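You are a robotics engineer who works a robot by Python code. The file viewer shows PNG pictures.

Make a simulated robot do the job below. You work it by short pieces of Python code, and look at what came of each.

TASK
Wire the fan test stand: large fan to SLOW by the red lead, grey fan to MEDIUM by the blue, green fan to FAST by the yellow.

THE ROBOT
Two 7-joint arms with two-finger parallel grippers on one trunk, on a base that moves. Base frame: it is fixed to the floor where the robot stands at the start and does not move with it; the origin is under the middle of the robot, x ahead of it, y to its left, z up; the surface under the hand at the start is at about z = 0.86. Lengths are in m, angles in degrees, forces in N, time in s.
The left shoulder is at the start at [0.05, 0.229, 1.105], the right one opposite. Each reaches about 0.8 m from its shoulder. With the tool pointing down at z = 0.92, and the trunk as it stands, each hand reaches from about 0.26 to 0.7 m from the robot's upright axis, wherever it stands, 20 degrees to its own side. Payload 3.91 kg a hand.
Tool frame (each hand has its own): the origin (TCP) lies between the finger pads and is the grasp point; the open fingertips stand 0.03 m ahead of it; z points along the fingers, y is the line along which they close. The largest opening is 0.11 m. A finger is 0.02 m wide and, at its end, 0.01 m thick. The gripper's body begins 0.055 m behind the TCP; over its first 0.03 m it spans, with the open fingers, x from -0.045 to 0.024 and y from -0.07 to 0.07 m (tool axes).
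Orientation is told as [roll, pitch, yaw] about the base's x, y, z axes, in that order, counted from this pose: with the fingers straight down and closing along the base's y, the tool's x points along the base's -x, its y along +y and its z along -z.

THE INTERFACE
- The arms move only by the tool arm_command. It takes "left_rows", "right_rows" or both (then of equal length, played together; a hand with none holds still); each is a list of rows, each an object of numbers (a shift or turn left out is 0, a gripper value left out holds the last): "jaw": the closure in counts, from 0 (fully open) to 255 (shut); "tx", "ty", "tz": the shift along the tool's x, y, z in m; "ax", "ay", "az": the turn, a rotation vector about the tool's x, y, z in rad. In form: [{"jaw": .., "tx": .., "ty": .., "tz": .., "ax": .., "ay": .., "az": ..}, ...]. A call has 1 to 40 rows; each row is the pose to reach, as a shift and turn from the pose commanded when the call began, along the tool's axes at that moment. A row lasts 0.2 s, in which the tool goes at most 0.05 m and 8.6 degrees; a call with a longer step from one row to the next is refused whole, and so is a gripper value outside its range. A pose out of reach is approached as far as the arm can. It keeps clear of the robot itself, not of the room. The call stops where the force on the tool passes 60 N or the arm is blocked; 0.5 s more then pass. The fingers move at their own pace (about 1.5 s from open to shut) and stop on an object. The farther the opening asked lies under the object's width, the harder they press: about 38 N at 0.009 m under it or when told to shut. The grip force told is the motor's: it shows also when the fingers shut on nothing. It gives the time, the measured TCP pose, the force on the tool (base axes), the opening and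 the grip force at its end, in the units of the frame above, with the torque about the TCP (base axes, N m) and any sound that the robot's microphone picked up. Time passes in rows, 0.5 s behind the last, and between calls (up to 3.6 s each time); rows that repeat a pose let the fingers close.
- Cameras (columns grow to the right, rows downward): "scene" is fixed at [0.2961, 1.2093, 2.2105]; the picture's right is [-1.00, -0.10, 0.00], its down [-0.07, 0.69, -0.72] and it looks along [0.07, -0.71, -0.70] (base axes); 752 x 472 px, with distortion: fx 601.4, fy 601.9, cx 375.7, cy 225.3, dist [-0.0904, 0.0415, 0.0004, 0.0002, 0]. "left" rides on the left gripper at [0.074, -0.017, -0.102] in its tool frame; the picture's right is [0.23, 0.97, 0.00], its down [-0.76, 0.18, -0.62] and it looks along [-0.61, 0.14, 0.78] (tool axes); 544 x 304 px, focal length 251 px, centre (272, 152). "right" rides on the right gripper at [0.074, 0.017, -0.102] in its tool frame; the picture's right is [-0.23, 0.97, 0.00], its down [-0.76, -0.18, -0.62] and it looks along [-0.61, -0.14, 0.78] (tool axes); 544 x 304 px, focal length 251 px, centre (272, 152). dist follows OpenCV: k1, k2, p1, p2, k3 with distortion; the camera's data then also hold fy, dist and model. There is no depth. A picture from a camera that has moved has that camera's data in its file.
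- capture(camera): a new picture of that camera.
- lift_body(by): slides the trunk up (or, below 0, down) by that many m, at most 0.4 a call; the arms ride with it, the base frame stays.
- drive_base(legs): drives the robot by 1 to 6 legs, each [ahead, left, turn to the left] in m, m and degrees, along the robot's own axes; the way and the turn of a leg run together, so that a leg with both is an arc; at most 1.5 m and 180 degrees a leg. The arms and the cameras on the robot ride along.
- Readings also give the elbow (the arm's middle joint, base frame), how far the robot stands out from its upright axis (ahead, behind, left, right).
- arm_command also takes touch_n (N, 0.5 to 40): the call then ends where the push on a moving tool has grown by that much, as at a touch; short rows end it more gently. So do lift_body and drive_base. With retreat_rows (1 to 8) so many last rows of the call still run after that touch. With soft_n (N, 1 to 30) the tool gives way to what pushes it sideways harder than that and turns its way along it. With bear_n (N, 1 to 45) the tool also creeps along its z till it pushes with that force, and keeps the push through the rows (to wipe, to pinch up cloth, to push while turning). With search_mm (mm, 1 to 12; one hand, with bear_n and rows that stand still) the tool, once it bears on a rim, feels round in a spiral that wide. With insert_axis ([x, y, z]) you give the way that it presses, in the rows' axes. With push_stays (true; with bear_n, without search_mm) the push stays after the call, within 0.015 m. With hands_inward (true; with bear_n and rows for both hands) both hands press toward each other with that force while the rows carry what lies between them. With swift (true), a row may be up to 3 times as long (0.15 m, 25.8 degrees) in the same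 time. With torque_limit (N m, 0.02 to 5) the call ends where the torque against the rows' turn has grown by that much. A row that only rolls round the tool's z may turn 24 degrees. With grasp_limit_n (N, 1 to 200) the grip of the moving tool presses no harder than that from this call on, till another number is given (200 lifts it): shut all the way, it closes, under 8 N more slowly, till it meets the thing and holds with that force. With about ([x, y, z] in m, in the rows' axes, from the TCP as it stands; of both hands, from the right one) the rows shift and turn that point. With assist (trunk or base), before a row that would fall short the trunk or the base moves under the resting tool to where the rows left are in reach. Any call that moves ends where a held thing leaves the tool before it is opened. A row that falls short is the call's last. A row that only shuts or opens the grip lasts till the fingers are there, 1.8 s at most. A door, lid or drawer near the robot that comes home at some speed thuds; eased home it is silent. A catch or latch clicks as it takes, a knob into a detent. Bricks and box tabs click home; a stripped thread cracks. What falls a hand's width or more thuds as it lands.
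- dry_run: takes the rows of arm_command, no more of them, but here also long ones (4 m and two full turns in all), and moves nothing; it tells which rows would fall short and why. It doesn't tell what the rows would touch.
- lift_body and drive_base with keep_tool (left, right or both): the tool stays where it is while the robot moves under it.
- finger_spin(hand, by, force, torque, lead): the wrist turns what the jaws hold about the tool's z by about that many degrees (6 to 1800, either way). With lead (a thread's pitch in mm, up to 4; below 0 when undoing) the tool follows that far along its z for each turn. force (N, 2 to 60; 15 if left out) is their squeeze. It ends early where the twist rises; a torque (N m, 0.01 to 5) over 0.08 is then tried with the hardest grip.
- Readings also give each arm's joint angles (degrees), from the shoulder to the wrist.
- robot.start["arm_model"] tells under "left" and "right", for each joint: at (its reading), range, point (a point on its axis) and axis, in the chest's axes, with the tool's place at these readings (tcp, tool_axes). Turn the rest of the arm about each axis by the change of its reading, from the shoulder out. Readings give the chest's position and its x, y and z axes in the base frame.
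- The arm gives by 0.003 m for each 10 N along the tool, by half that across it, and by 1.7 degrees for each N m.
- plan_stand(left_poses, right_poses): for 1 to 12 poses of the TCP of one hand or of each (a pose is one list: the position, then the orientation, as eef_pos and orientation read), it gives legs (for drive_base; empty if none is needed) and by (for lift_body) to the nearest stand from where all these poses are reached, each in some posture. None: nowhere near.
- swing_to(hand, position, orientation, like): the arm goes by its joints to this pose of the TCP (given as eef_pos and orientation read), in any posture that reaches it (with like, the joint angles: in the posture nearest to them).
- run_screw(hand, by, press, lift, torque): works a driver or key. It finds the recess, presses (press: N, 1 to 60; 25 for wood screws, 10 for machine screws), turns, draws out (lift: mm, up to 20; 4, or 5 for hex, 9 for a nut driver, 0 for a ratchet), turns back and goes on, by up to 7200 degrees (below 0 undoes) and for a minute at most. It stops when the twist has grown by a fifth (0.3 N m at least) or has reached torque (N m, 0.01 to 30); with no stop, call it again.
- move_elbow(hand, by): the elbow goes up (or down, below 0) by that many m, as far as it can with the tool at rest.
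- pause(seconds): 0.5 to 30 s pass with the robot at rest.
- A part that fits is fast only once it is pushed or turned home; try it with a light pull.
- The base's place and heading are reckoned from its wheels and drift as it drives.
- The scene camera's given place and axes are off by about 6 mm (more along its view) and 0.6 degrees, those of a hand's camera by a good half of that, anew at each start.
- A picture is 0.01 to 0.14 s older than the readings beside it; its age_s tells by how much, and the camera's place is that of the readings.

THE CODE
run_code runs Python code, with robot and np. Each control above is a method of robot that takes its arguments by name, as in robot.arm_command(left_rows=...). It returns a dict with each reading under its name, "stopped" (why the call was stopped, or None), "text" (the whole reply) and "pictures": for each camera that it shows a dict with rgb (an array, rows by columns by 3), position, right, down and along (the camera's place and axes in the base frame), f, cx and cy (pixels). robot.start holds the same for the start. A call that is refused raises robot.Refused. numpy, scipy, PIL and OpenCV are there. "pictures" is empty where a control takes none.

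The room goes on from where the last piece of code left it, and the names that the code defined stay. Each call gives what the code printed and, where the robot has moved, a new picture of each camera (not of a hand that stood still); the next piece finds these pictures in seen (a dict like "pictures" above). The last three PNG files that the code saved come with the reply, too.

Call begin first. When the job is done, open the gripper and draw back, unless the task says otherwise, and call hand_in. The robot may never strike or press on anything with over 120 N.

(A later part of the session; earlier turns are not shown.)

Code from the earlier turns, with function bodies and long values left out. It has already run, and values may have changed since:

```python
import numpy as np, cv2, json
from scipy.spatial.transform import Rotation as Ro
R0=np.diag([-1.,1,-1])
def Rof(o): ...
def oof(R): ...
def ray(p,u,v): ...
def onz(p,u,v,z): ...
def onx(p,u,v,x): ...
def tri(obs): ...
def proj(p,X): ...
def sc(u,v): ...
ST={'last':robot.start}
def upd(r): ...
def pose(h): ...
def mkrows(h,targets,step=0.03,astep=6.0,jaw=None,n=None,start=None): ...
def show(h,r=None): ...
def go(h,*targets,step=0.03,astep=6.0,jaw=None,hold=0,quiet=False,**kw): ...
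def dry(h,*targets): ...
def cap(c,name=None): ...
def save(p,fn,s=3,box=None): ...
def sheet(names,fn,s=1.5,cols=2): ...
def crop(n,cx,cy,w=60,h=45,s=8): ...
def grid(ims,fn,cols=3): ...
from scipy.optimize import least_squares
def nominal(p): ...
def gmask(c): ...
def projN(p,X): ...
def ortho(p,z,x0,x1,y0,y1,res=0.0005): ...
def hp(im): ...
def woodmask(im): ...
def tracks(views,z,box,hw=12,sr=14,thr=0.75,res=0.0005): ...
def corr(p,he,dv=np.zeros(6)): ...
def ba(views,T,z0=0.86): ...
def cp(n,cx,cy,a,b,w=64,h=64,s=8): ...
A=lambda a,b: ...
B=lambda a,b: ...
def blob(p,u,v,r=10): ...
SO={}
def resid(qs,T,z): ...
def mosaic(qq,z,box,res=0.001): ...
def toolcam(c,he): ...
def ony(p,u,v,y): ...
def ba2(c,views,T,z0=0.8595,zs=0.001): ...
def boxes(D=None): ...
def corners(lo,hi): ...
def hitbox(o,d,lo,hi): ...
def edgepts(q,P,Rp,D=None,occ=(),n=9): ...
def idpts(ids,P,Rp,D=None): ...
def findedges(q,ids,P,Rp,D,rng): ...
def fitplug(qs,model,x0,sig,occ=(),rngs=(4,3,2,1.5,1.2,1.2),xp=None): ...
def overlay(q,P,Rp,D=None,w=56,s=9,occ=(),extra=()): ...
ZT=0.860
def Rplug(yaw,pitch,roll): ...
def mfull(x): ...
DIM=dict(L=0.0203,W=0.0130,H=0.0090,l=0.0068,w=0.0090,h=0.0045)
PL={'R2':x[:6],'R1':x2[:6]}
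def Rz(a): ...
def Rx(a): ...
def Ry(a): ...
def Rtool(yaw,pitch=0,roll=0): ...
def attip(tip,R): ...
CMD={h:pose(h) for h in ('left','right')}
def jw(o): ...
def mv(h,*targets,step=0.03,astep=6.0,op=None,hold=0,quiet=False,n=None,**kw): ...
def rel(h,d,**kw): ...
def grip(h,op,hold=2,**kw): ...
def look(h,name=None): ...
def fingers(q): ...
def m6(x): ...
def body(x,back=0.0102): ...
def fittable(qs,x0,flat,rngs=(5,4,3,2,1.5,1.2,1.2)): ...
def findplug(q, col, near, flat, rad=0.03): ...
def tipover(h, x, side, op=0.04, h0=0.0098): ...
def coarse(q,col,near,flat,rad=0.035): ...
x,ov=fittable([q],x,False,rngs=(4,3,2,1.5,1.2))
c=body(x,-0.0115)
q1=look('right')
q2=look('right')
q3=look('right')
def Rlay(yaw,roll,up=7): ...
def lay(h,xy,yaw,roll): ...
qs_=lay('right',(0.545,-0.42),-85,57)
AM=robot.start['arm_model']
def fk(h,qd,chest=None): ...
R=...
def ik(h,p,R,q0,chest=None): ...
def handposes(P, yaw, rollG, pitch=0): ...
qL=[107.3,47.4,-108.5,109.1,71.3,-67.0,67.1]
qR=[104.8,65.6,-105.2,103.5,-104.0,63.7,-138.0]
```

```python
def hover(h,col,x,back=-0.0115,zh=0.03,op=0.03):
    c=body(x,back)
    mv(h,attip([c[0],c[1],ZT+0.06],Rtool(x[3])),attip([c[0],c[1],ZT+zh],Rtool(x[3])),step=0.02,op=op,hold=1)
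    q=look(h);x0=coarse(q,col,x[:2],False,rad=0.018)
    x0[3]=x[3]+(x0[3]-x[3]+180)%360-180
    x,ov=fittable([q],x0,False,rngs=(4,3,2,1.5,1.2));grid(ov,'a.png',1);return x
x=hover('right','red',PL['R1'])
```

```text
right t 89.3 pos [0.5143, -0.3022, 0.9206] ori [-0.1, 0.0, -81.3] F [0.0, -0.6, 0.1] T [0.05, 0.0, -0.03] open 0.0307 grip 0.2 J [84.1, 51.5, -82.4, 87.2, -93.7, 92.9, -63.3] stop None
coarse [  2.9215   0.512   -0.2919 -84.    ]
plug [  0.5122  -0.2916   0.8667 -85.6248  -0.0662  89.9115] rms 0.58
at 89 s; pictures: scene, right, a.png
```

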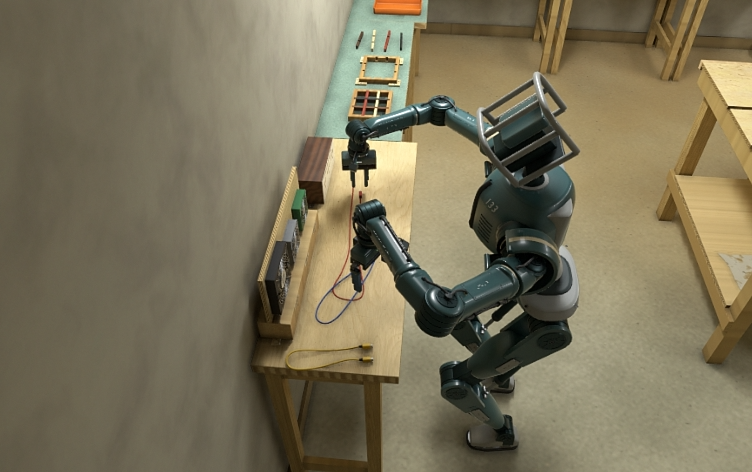

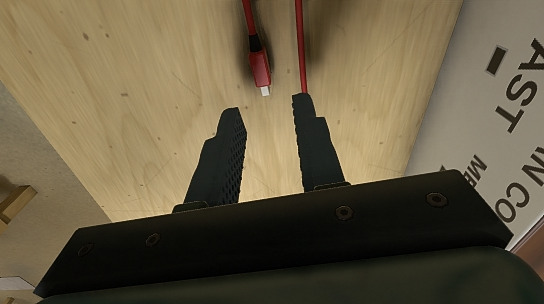

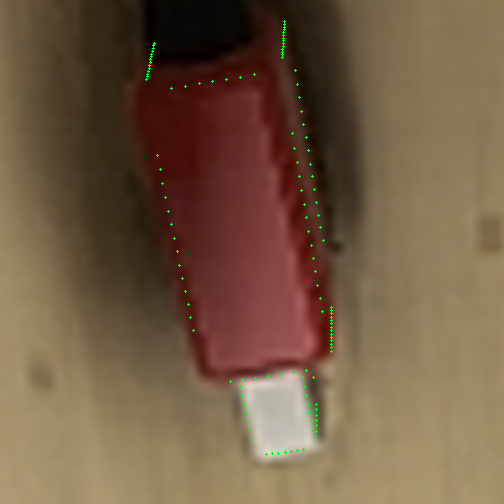

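```python
def picktip(h,x,lim=20):
    c=body(x,-0.0117);R=Rtool(x[3])
    mv(h,attip([c[0],c[1],ZT+0.017],R),step=0.006,op=0.016,hold=1,quiet=True)
    mv(h,attip([c[0],c[1],ZT+0.003],R),step=0.004,hold=1)
    q1=look(h)
    grip(h,0.0,hold=5,grasp_limit_n=lim)
    q2=look(h)
    rel(h,[0,0,0.04],step=0.008)
    q3=look(h)
    grid([crop(k,272,95,72,72,8) for k in (q1,q2,q3)],'a.png',3)
    return q3
x[3]=-84
q=picktip('right',x)
def fithand(qs,qh,x0,sig,rngs=(4,3,2,1.5,1.2),occ=None):
    """plug pose in the tool frame of picture qh: x = shift (tool axes), small turn about the nominal"""
    P0,Rn=x0
    def m(x): return qh['tcp']+qh['R']@(P0+x[:3]),qh['R']@Ro.from_rotvec(np.radians(x[3:6])).as_matrix()@Rn,None
    occ=occ if occ is not None else sum([fingers(k) for k in qs],[])
    x,e,sd=fitplug(qs,m,np.zeros(6),sig,occ,rngs);print('in hand',P0+x[:3],'turn',x[3:],'rms',round(e,2),'sd',sd)
    return (P0+x[:3],Ro.from_rotvec(np.radians(x[3:6])).as_matrix()@Rn),[overlay(k,*m(x),occ=occ) for k in qs]
RN_G=np.array([[-1,0,0],[0,0,1.],[0,1,0]]).T   # plug axes in the giver's tool frame
print(np.linalg.det(RN_G))
G0=(np.array([0.0117,0,0.0265]),RN_G)
ing,ov=fithand([q],q,G0,[.002,.0003,.0005,.5,1,.5]);grid(ov,'b.png',1)
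```

```text
right t 91.5 pos [0.513, -0.303, 0.8932] ori [0.0, 0.1, -83.9] F [-0.3, 1.0, -0.7] T [0.02, 0.02, 0.0] open 0.017 grip 0.2 J [81.3, 51.6, -83.2, 87.0, -95.3, 89.7, -61.0] stop None
right t 93.5 pos [0.513, -0.3028, 0.8931] ori [0.0, 0.1, -84.0] F [0.1, 0.0, 0.7] T [0.01, 0.0, -0.01] open 0.0042 grip 17.8 J [81.3, 51.6, -83.2, 87.1, -95.3, 89.7, -60.9] stop None
right t 95.1 pos [0.5133, -0.304, 0.9321] ori [0.0, 0.1, -84.0] F [0.5, 0.8, 0.1] T [0.03, -0.01, 0.02] open 0.0042 grip 17.3 J [84.9, 51.5, -81.4, 87.0, -93.3, 94.4, -60.9] stop None
1.0
in hand [0.012  0.0001 0.0259] turn [-0.0314 -0.9288  0.5047] rms 0.86 sd [0.0002 0.0001 0.0004 0.378  0.8868 0.3237]
at 95 s; pictures: scene, right, a.png, b.png
```

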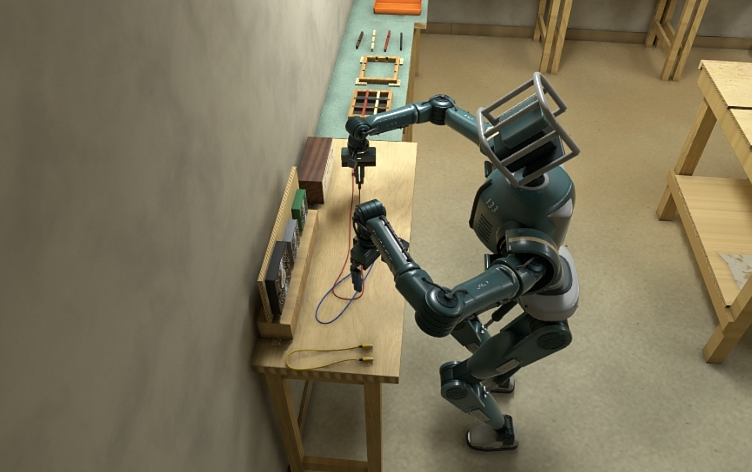

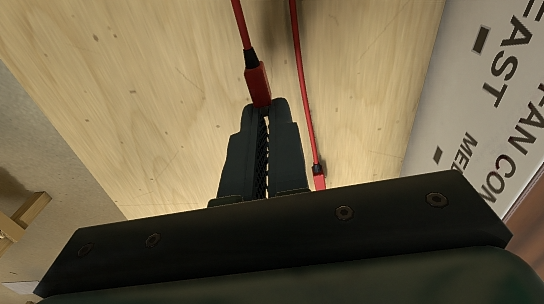

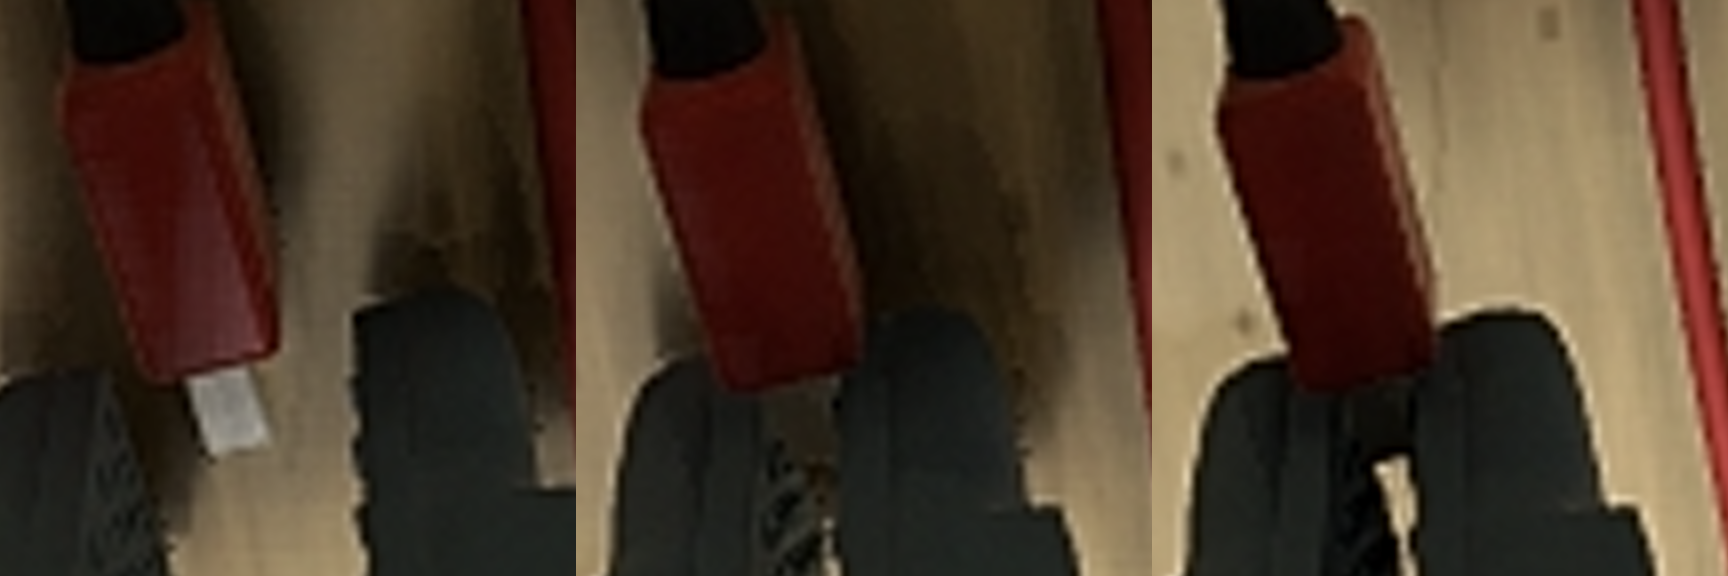

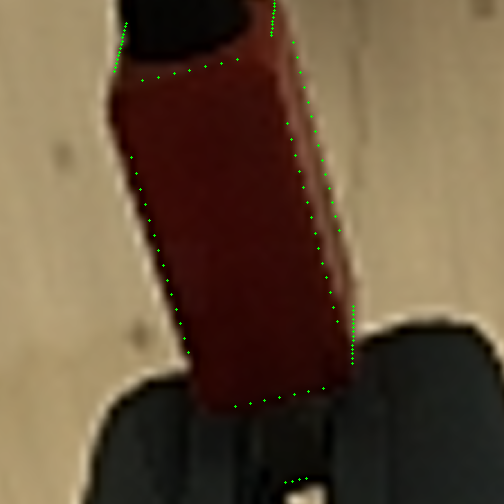

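```python
HP=np.array([0.515,-0.04,0.96])
g,v=handposes(HP,0,45)
mv('right',([0.51,-0.22,0.99],Rtool(-45,0,10)),([0.52,-0.12,0.99],Rtool(-10,0,30)),g,step=0.012,astep=4)
mv('left',(v[0]-v[1][:,2]*0.12,v[1]),op=0.032)
mv('left',(v[0]-v[1][:,2]*0.045,v[1]),step=0.015,hold=1)
qg=look('right');qv=look('left')
grid([cv2.resize(k['rgb'],None,fx=3,fy=3,interpolation=cv2.INTER_CUBIC) for k in (qg,qv)],'a.png',1)
```

```text
right t 100.9 pos [0.5242, -0.0599, 0.9812] ori [45.3, -0.3, -0.1] F [-1.2, 0.3, 0.0] T [-0.02, 0.03, 0.01] open 0.0042 grip 17.8 J [73.3, 35.0, -65.0, 85.3, -73.6, 70.7, -136.2] stop None
left t 103.4 pos [0.4638, 0.0569, 1.0575] ori [-45.8, -10.5, 10.4] F [0.0, 0.3, 0.5] T [0.0, -0.02, 0.01] open 0.0323 grip 0.1 J [103.7, 48.1, -92.9, 111.6, 107.2, -47.0, 67.5] stop None
left t 104.7 pos [0.4841, 0.008, 1.0052] ori [-45.8, -10.5, 10.3] F [-0.2, 0.1, 0.2] T [0.03, 0.0, 0.0] open 0.0323 grip 0.1 J [99.3, 38.4, -97.6, 106.4, 99.3, -39.6, 71.8] stop None
at 105 s; pictures: scene, right, left, a.png
```

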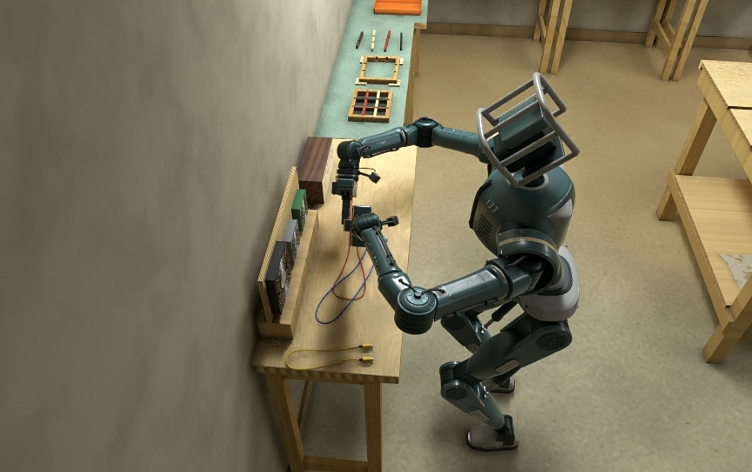

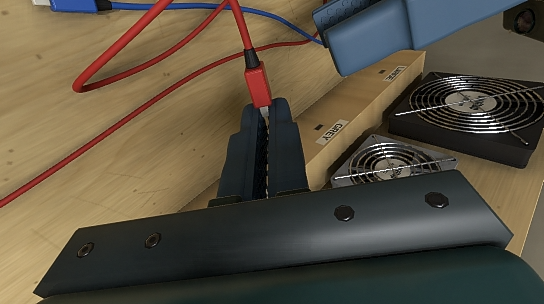

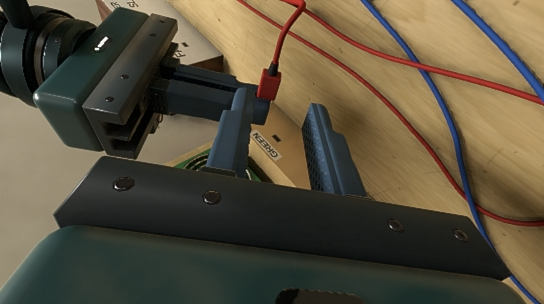

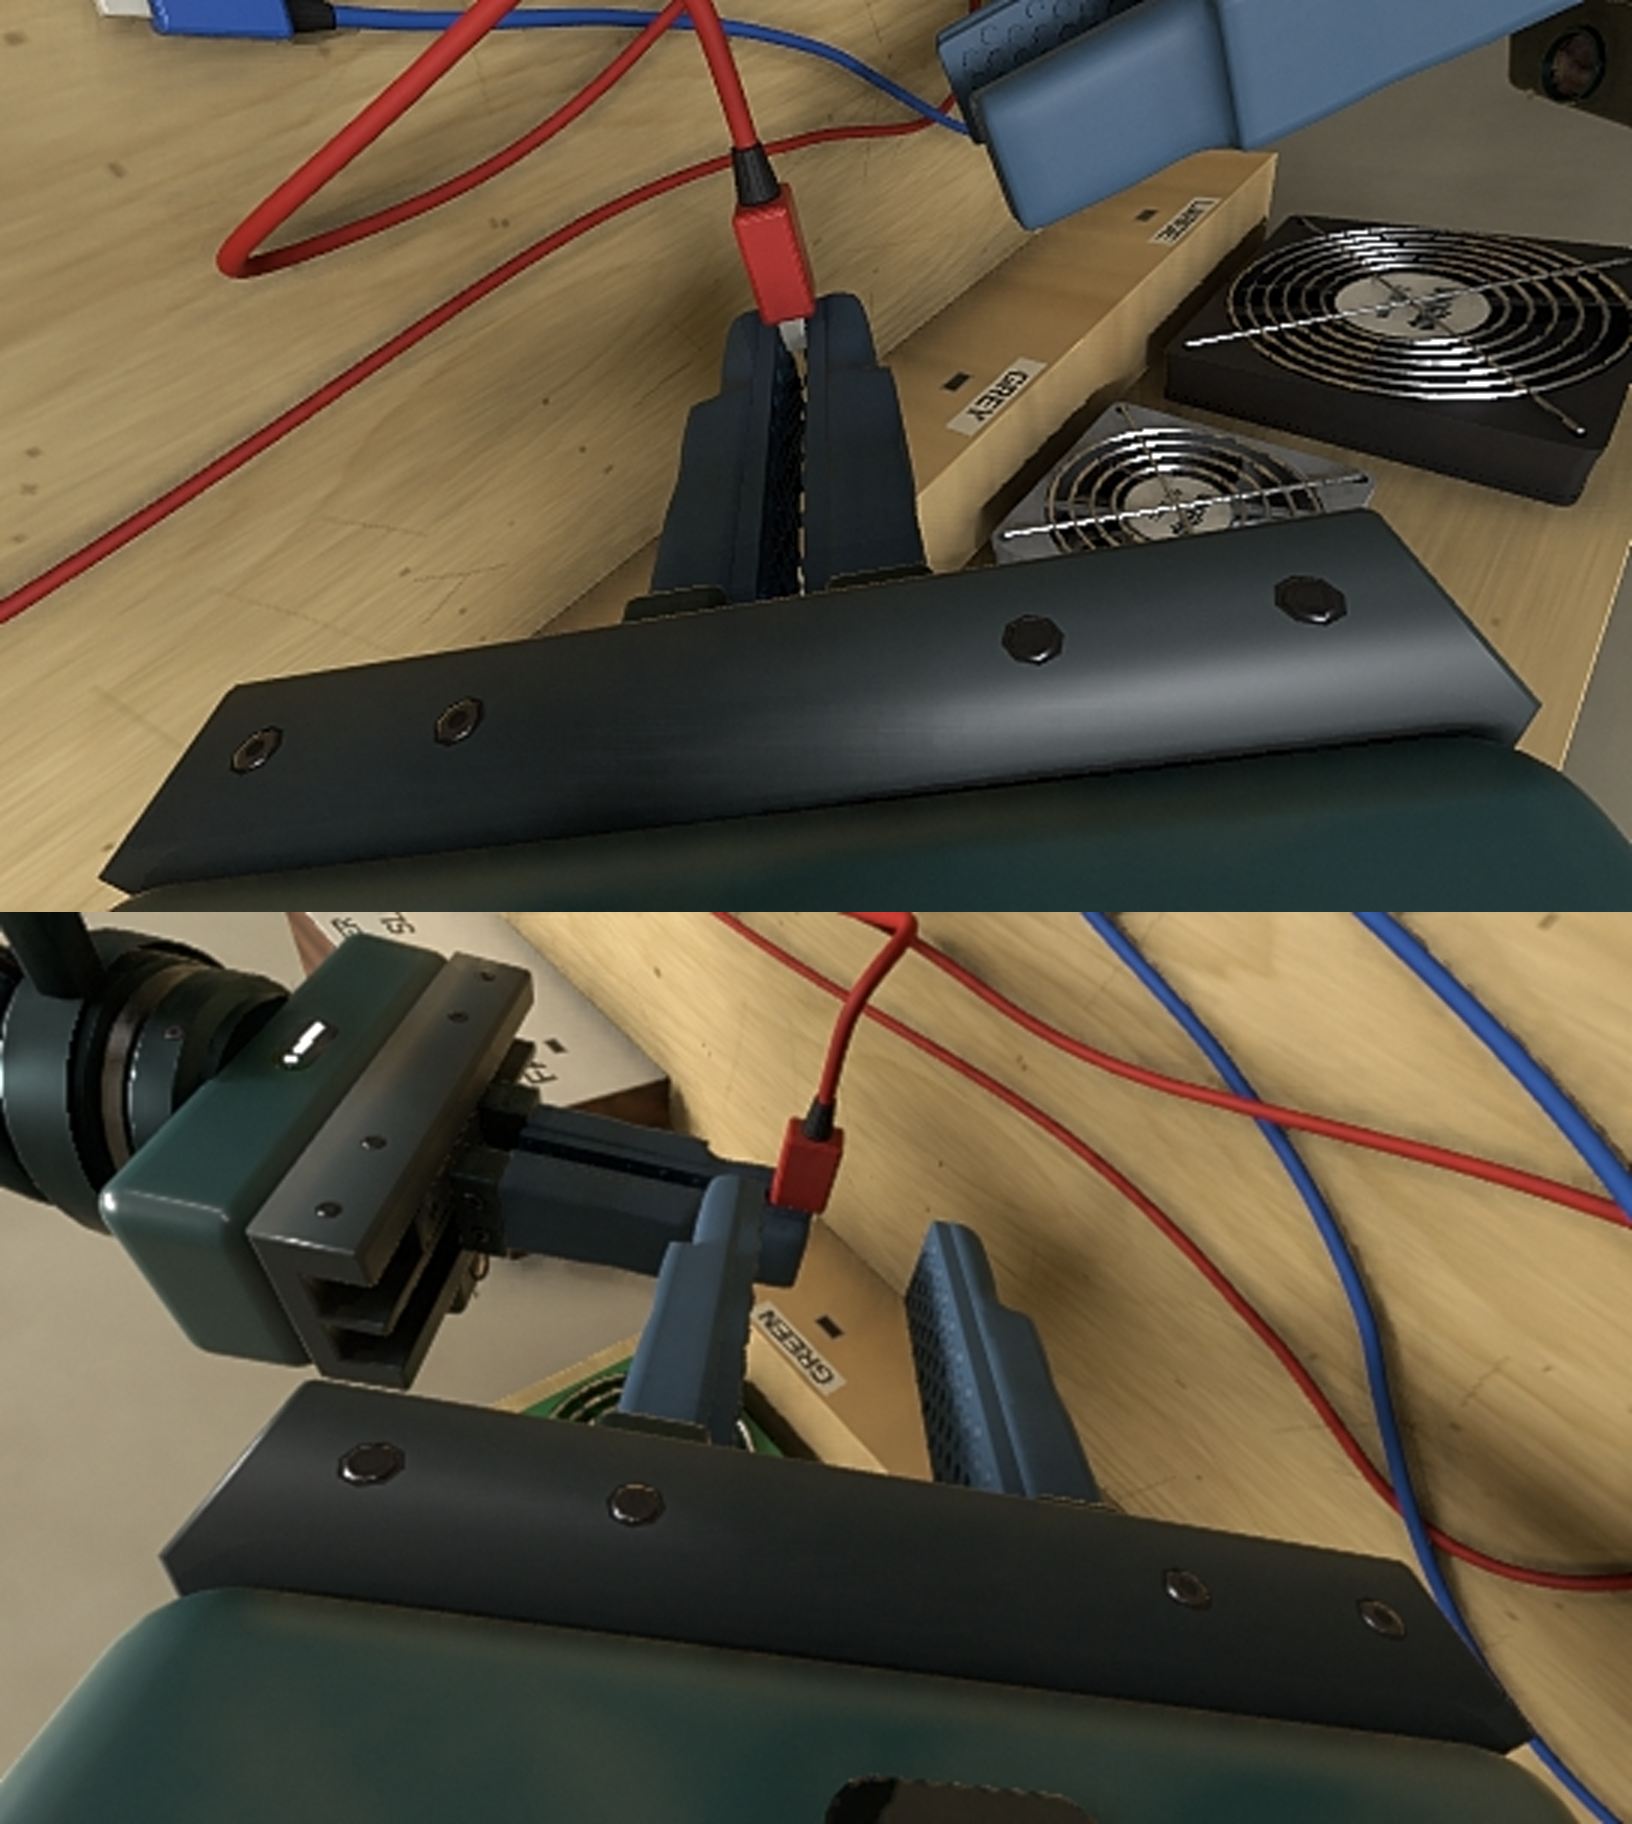

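```python
ing,ov=fithand([qg,qv],qg,ing,[.002,.001,.002,1,2,1]);grid(ov,'a.png',2)
Pw=qg['tcp']+qg['R']@ing[0];Rw=qg['R']@ing[1];print(Pw,Rw[:,0])
def recv(Pw,Rw,Rapprox):
    xa=Rw[:,0];za=Rw[:,2]*(-np.sign(Rw[:,2]@Rapprox[:,2]));Bv=np.column_stack([xa,np.cross(za,xa),za])
    return attip(Pw+Bv@np.array([-0.0127,0,-0.007]),Bv@Ry(-15)@R0)
v2=recv(Pw,Rw,v[1]);print(v2[0],v[0],oof(v2[1]),oof(v[1]))
print(robot.dry_run(left_rows=mkrows('left',[v2],0.005,3,start=CMD['left']))['text'])
```

```text
in hand [0.0126 0.0005 0.0232] turn [-0.591  -0.4271  0.1769] rms 0.64 sd [0.0001 0.0001 0.0001 0.4139 0.4899 0.3162]
[ 0.5131 -0.045   0.9649] [ 0.9995 -0.0274  0.0124]
[ 0.4929 -0.0291  0.9804] [ 0.495  -0.0245  0.9755] [-45.3071 -11.3956   9.0324] [-45.993  -10.5453  10.7286]
every row is in reach
at 105 s; pictures: scene, a.png
```

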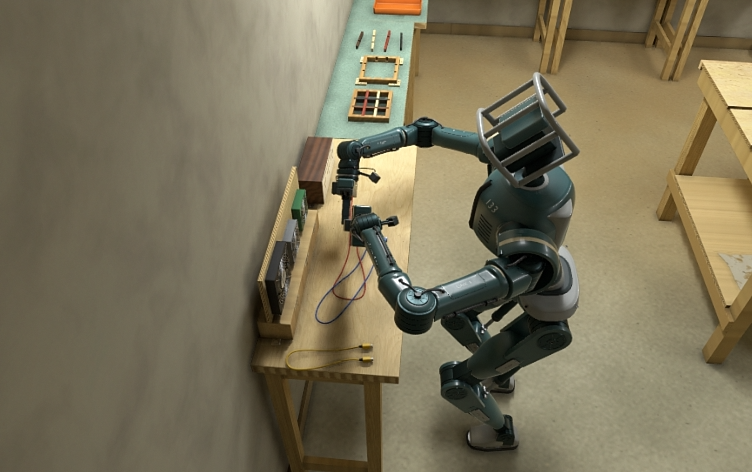

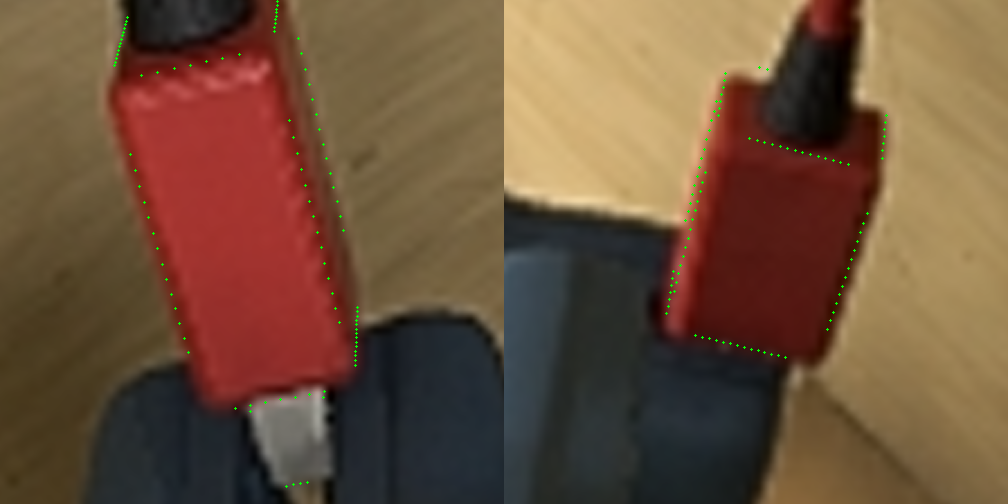

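```python
def inV(qv,Pw): return qv['R'].T@(Pw-qv['tcp'])
mv('left',(v2[0]-v2[1][:,2]*0.018,v2[1]),step=0.006,hold=1)
qg=look('right');qv=look('left')
ing,ov=fithand([qg,qv],qg,ing,[.002,.001,.002,1,2,1]);
Pw=qg['tcp']+qg['R']@ing[0];Rw=qg['R']@ing[1];v2=recv(Pw,Rw,v[1]);print(v2[0],oof(v2[1]),'cam tcp',qv['tcp'],'cmd',CMD['left'][0])
d=v2[0]-qv['tcp']
mv('left',(CMD['left'][0]+d,v2[1]),step=0.003,hold=1,touch_n=4)
qg=look('right');qv=look('left')
ing,ov2=fithand([qg,qv],qg,ing,[.002,.001,.002,1,2,1]);Pw=qg['tcp']+qg['R']@ing[0];print('in receiver',inV(qv,Pw))
grid(ov+ov2,'a.png',2);grid([crop(k,272,100,110,110,8) for k in (qg,qv)],'b.png',2)
```

```text
left t 106.1 pos [0.4876, -0.015, 0.9917] ori [-45.3, -11.4, 9.2] F [0.1, 1.0, 0.6] T [0.0, 0.0, -0.03] open 0.0323 grip 0.2 J [98.0, 33.9, -98.3, 103.7, 96.3, -38.2, 73.1] stop None
in hand [0.013  0.0004 0.0234] turn [-0.3825 -0.4567  0.0284] rms 0.71 sd [0.0001 0.0001 0.0001 0.5342 0.5181 0.4236]
[ 0.4925 -0.029   0.9802] [-44.9684 -11.7523   8.6168] cam tcp [ 0.4878 -0.0171  0.9926] cmd [ 0.4882 -0.0164  0.9925]
left t 107.7 pos [0.494, -0.0296, 0.9801] ori [-44.8, -11.3, 8.6] F [0.1, 0.4, -0.1] T [0.0, 0.0, 0.01] open 0.0323 grip 0.0 J [96.7, 31.2, -98.6, 101.4, 95.4, -37.9, 73.0] stop None
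in hand [0.0124 0.0007 0.0241] turn [ 0.394   1.3118 -0.6463] rms 0.59 sd [0.0003 0.0003 0.0001 0.7301 0.5504 0.5886]
in receiver [-0.0136  0.0018  0.0269]
at 108 s; pictures: scene, left, a.png, b.png
```

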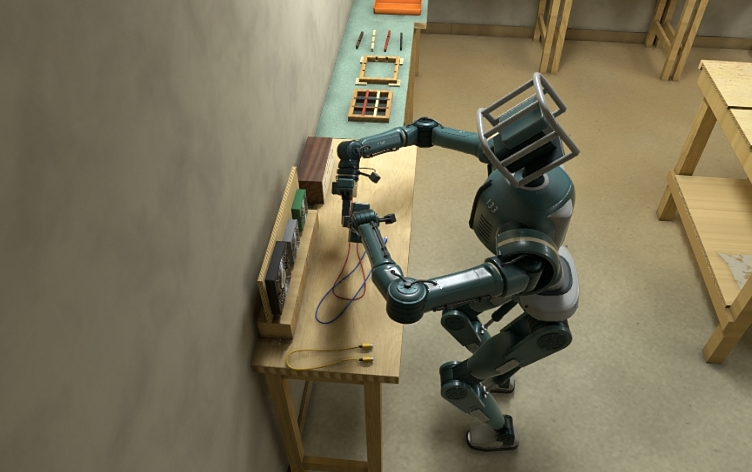

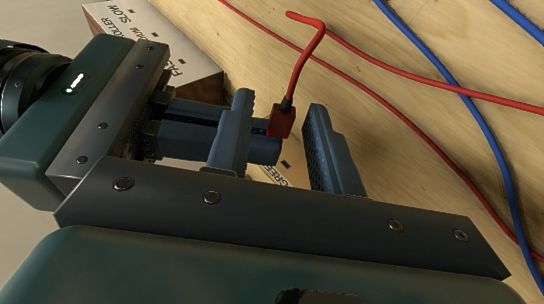

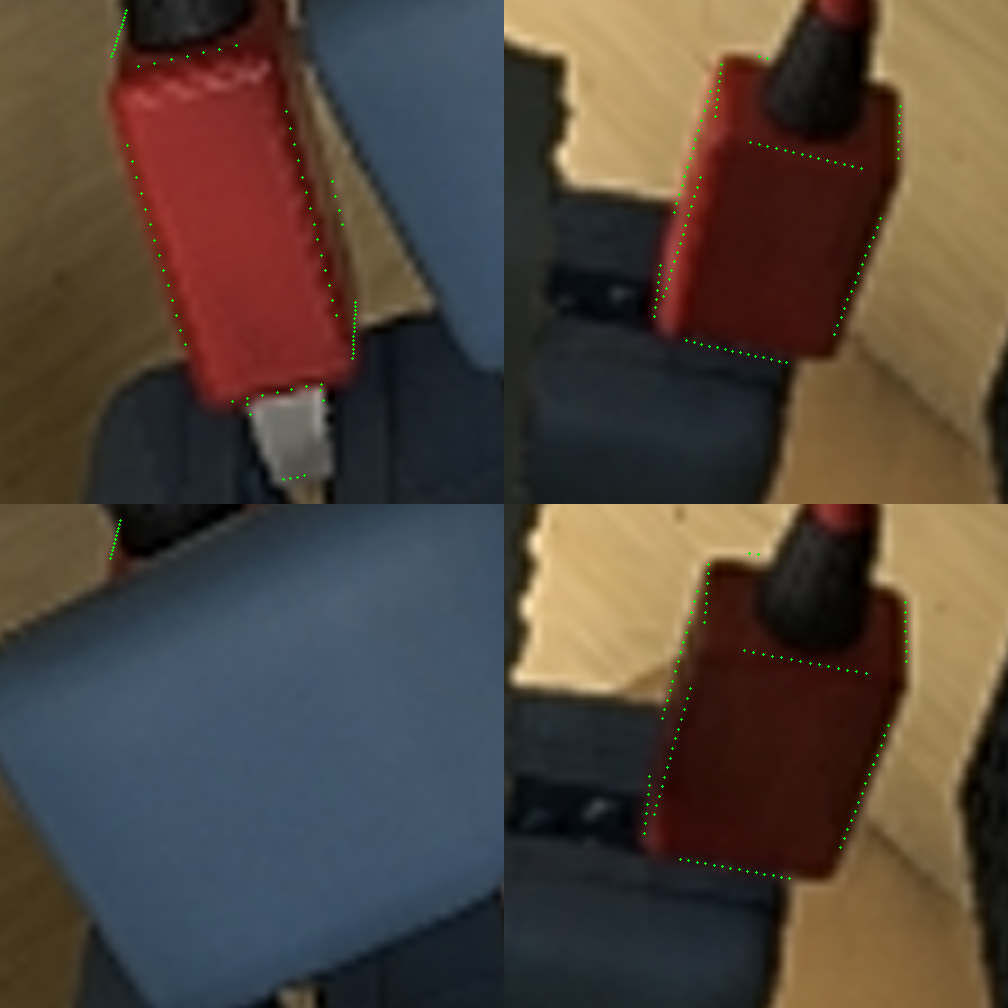

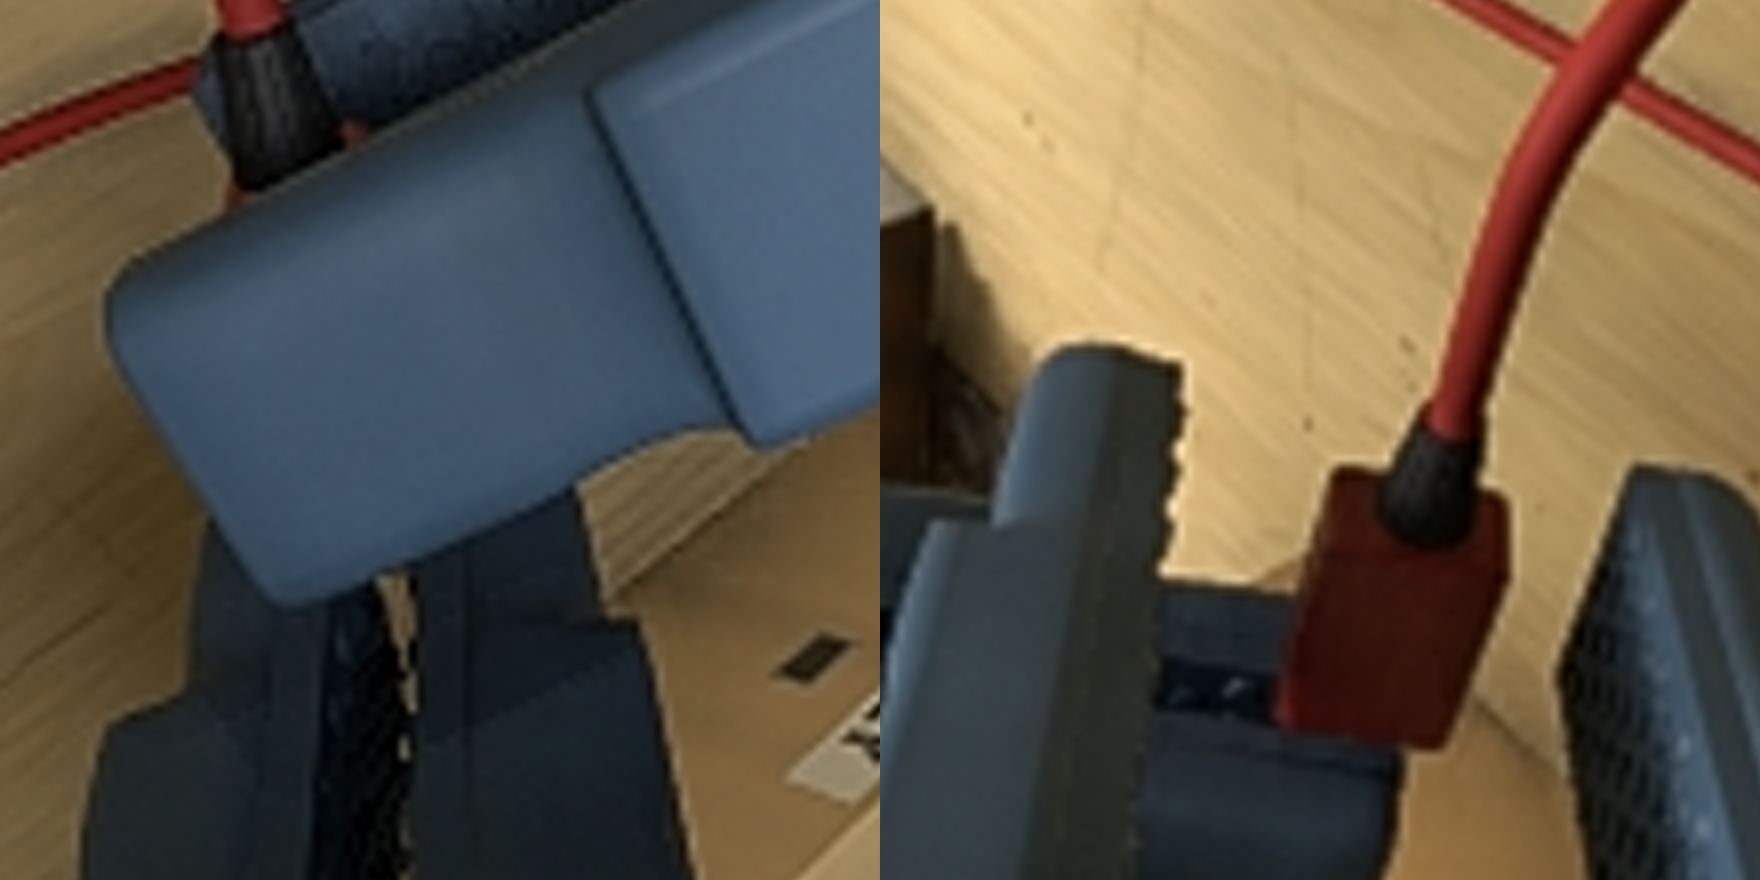

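```python
rel('left',CMD['left'][1]@np.array([0.0003,0.0018,0]),step=0.002,op=0.02,hold=1)
grip('left',0.0,hold=5,grasp_limit_n=25);show('right')
qv=look('left');grid([crop(qv,280,115,80,80,10)],'a.png',1)
```

```text
left t 108.4 pos [0.4915, -0.0279, 0.9792] ori [-44.9, -11.7, 8.6] F [-0.1, -0.3, -0.2] T [-0.01, 0.01, -0.03] open 0.0193 grip 0.1 J [96.7, 31.4, -98.8, 101.7, 94.9, -37.6, 73.2] stop None
left t 110.2 pos [0.4916, -0.0275, 0.979] ori [-44.8, -11.5, 8.7] F [0.0, 0.3, 0.3] T [-0.02, 0.03, 0.04] open 0.0132 grip 23.0 J [96.7, 31.4, -98.8, 101.7, 94.9, -37.7, 73.3] stop None
right t 110.2 pos [0.5241, -0.06, 0.9811] ori [45.2, -0.3, -0.2] F [-0.1, -0.6, 0.0] T [-0.02, -0.03, 0.02] open 0.0042 grip 17.0 J [74.7, 35.4, -66.6, 85.4, -72.5, 70.0, -136.1] stop None
at 110 s; pictures: scene, left, a.png
```

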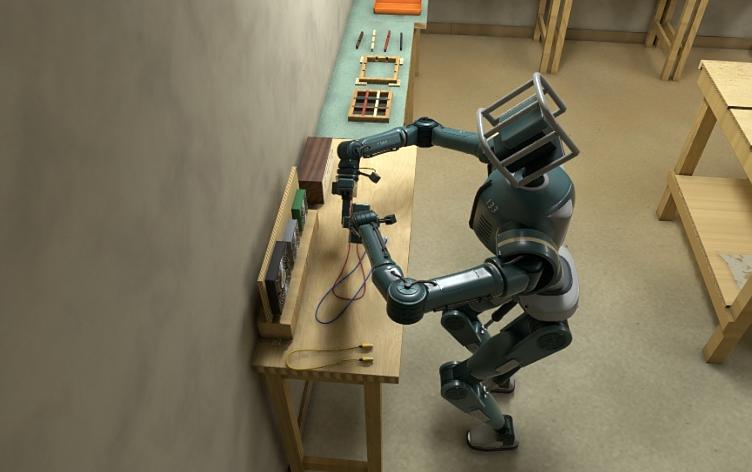

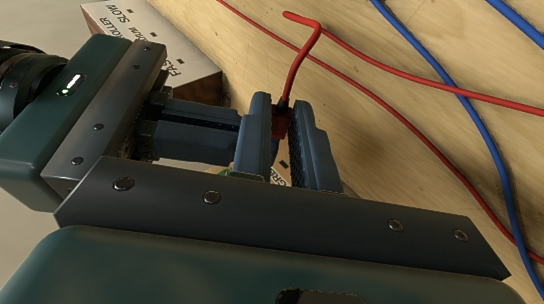

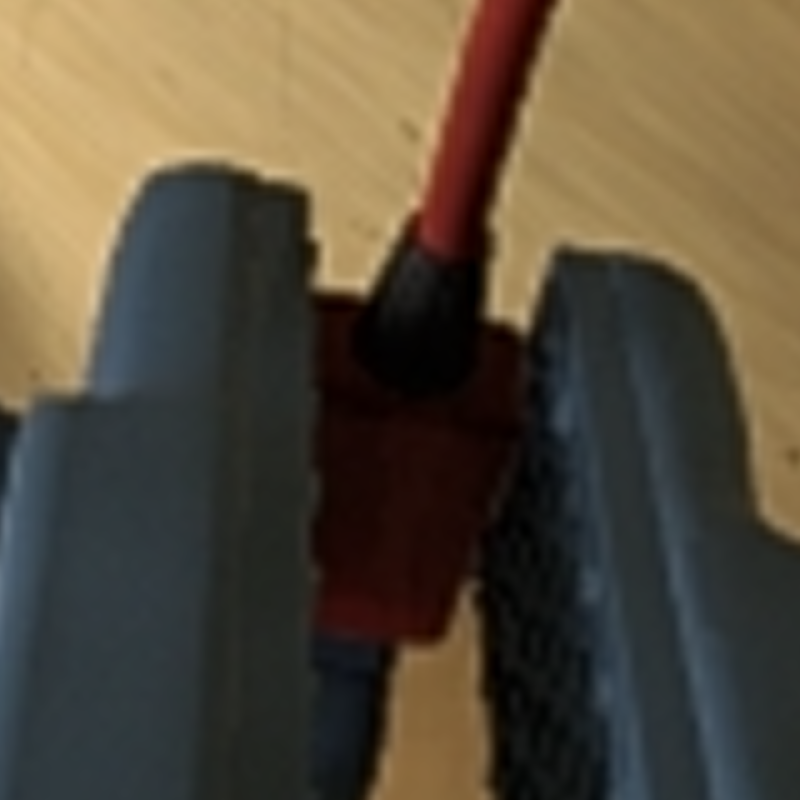

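```python
grip('right',0.022,hold=2)
Rg=CMD['right'][1]
mv('right',(CMD['right'][0]-Rg[:,0]*0.012,Rg),(CMD['right'][0]-Rg[:,0]*0.035-Rg[:,2]*0.025,Rg),step=0.006,hold=1)
grip('left',0.0,hold=2,grasp_limit_n=200)
qg=look('right');qv=look('left')
RN_V=(Ry(-15)@R0).T
V0=(np.array([-0.0139,0,0.0269]),RN_V)
inv,ov=fithand([qg,qv],qv,V0,[.0015,.0004,.0015,1,2,1]);grid(ov,'a.png',2)
```

```text
right t 111.2 pos [0.5241, -0.0601, 0.9811] ori [45.2, -0.3, -0.2] F [-0.2, -0.1, 0.3] T [0.02, 0.01, 0.0] open 0.022 grip 0.1 J [74.7, 35.4, -66.6, 85.4, -72.5, 70.0, -136.1] stop None
right t 113.3 pos [0.5601, -0.0799, 0.9984] ori [45.2, -0.3, -0.2] F [1.3, -0.3, 0.2] T [-0.01, 0.0, -0.01] open 0.022 grip 0.0 J [77.6, 32.3, -65.2, 74.8, -70.4, 75.1, -141.9] stop None
left t 114.1 pos [0.4916, -0.0276, 0.979] ori [-44.8, -11.6, 8.6] F [-0.9, -0.6, -0.2] T [-0.02, -0.02, 0.02] open 0.0128 grip 37.6 J [96.6, 31.4, -98.8, 101.7, 94.9, -37.6, 73.2] stop None
in hand [-0.015   0.0004  0.0279] turn [ 1.3699  0.5662 -0.7317] rms 0.61 sd [0.0001 0.0003 0.0001 0.8621 0.7633 0.8268]
at 114 s; pictures: scene, right, a.png
```

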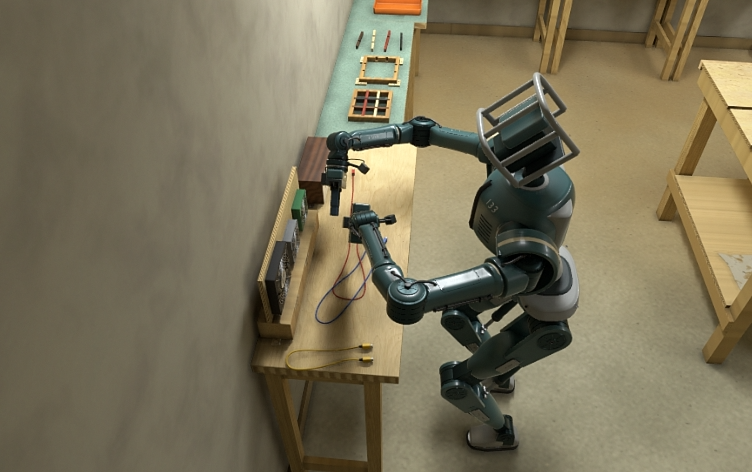

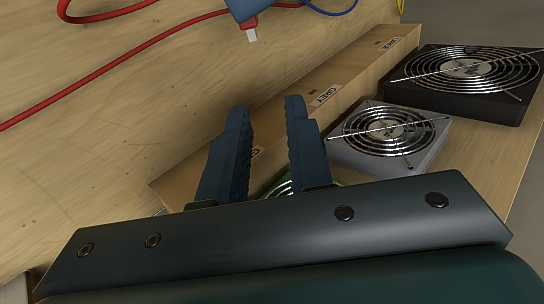

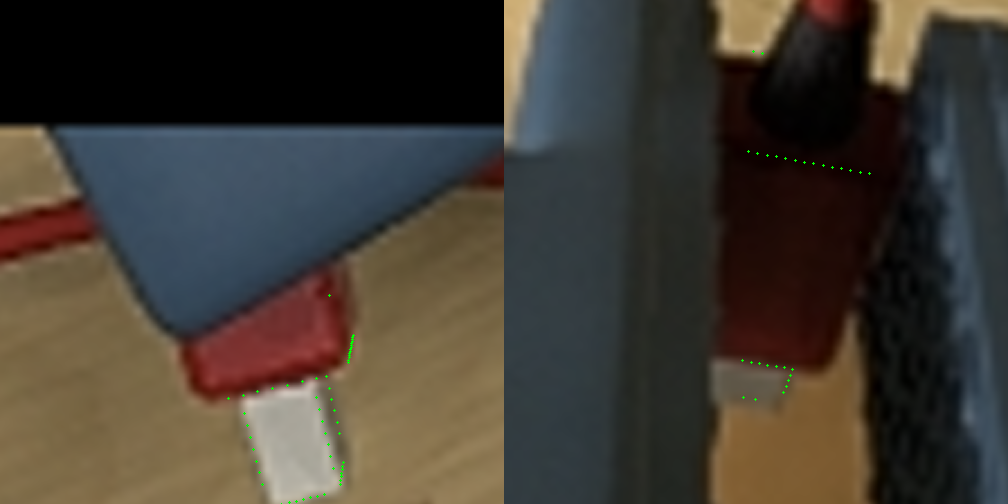

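```python
mv('right',([0.52,-0.2,1.03],Rtool(-10,0,25)),([0.45,-0.30,1.03],Rtool(-20,-10,0)),quiet=True)
INH={}
inv=(np.array([inv[0][0],0.0002,inv[0][2]]),Ry(0.3)@RN_V);INH['left']=inv
def toolfor(h,tip,yaw=0,pitch=0,roll=0):
    P,Rp=INH[h];R=Rplug(yaw,pitch,roll)@Rp.T
    return np.array(tip)-R@(P+Rp[:,0]*DIM['l']),R
def tipof(h,q): P,Rp=INH[h];return q['tcp']+q['R']@(P+Rp[:,0]*DIM['l'])
s=SO['LARGE']
mv('left',toolfor('left',[0.53,0.05,0.97],0,0,-20),toolfor('left',[0.55,0.18,0.95]),toolfor('left',s+[-0.05,0,0.015]),step=0.012,astep=4)
mv('left',toolfor('left',s+[-0.028,-0.002,0]),step=0.006,hold=2)
def sockov(h,q,s,w=64,sc=12):
    P,Rp=INH[h];c=projN(q,np.array(s))[0].round();im=crop(q,c[0],c[1]-6,w,w,sc).copy();c=c-[0,6]
    f=lambda X:tuple(((projN(q,np.array(X))[0]-c+w/2)*sc+(sc-1)/2).round().astype(int).tolist())
    for dy in (-1,1):
        for dz in (-1,1):
            cv2.circle(im,f(s+np.array([0,dy*0.0056,dz*0.0031])),2,(255,0,255),-1)
    Pw=q['tcp']+q['R']@P;Rw=q['R']@Rp
    for X in idpts(edgepts(q,Pw,Rw,None,fingers(q),n=14),Pw,Rw)[0]: cv2.circle(im,f(X),1,(0,255,0),-1)
    return im
q=look('left');print('tip',tipof('left',q),'socket',s)
grid([sockov('left',q,s)],'a.png',1)
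```

```text
left t 122.2 pos [0.5462, 0.2247, 0.94] ori [0.0, -15.2, -0.2] F [0.5, -0.7, -0.5] T [0.0, -0.01, -0.04] open 0.0128 grip 37.9 J [107.8, 43.0, -113.4, 93.7, 90.7, -68.2, 50.0] stop None
left t 123.7 pos [0.5673, 0.2223, 0.927] ori [0.0, -15.2, -0.1] F [0.2, -0.7, -0.4] T [-0.01, 0.0, 0.06] open 0.0128 grip 38.4 J [104.7, 39.9, -112.9, 87.5, 90.8, -66.7, 47.4] stop None
tip [0.5969 0.2214 0.9035] socket [0.6251 0.2248 0.9018]
at 124 s; pictures: scene, right, left, a.png
```

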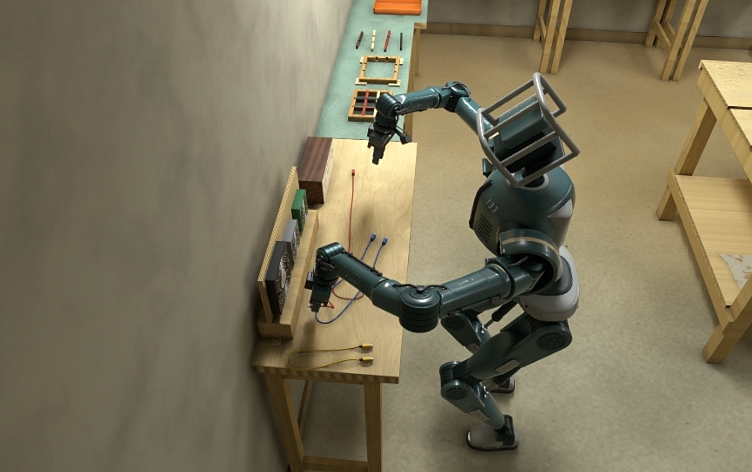

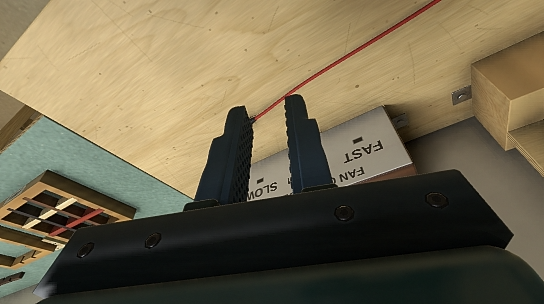

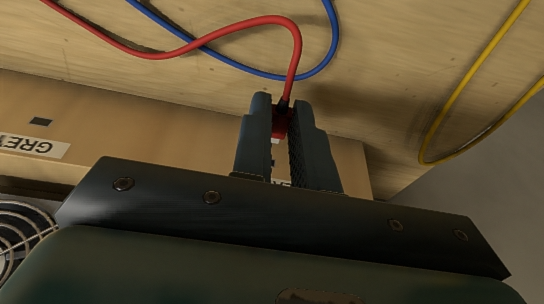

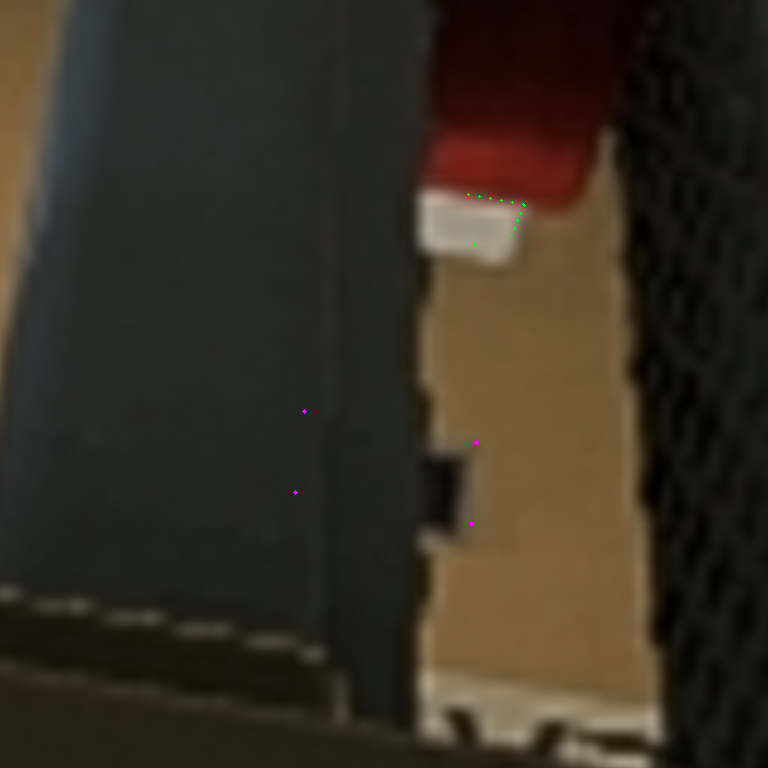

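```python
def uncrop(q,s,a,b,w=64,sc=12):
    c=projN(q,np.array(s))[0].round()-[0,6];return (np.array([a,b])-(sc-1)/2)/sc-w/2+c
def fixtip(h,q,uv):
    # shift the in-hand pose across the line of sight so that the visible top front corner of the tip lands on uv
    P,Rp=INH[h];sy=1 if h=='left' else -1
    Ct=P+Rp@np.array([DIM['l'],sy*DIM['w']/2,DIM['h']/2]);o,d=ray(q,*uv);o=q['R'].T@(o-q['tcp']);d=q['R'].T@d
    dl=o+d*((Ct-o)@d)-Ct;INH[h]=(P+dl,Rp);print('tip shift',dl*1000,INH[h][0])
fixtip('left',q,uncrop(q,s,510,266))
a=onx(q,*uncrop(q,s,460,536),s[0]);b=onx(q,*uncrop(q,s,467,456),s[0]);print(a,b)
sq=(a+b)/2-[0,0.0056,0];print('socket',sq,'tip',tipof('left',q))
rel('left',sq+[-0.006,0,0]-tipof('left',q),step=0.003,hold=2)
q=look('left');print('tip',tipof('left',q));grid([sockov('left',q,s,40,20)],'a.png',1)
```

```text
tip shift [-0.6064  0.4109 -0.5023] [-0.0156  0.0006  0.0274]
[0.6251 0.2298 0.906 ] [0.6251 0.2298 0.8999]
socket [0.6251 0.2242 0.9029] tip [0.5974 0.2218 0.9041]
left t 125.8 pos [0.5895, 0.2248, 0.9232] ori [-0.1, -15.2, -0.2] F [1.0, -0.8, -0.1] T [-0.01, 0.03, 0.01] open 0.0128 grip 38.0 J [103.8, 36.7, -113.2, 80.7, 93.1, -66.0, 43.3] stop None
tip [0.6181 0.2233 0.9009]
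at 126 s; pictures: scene, left, a.png
```

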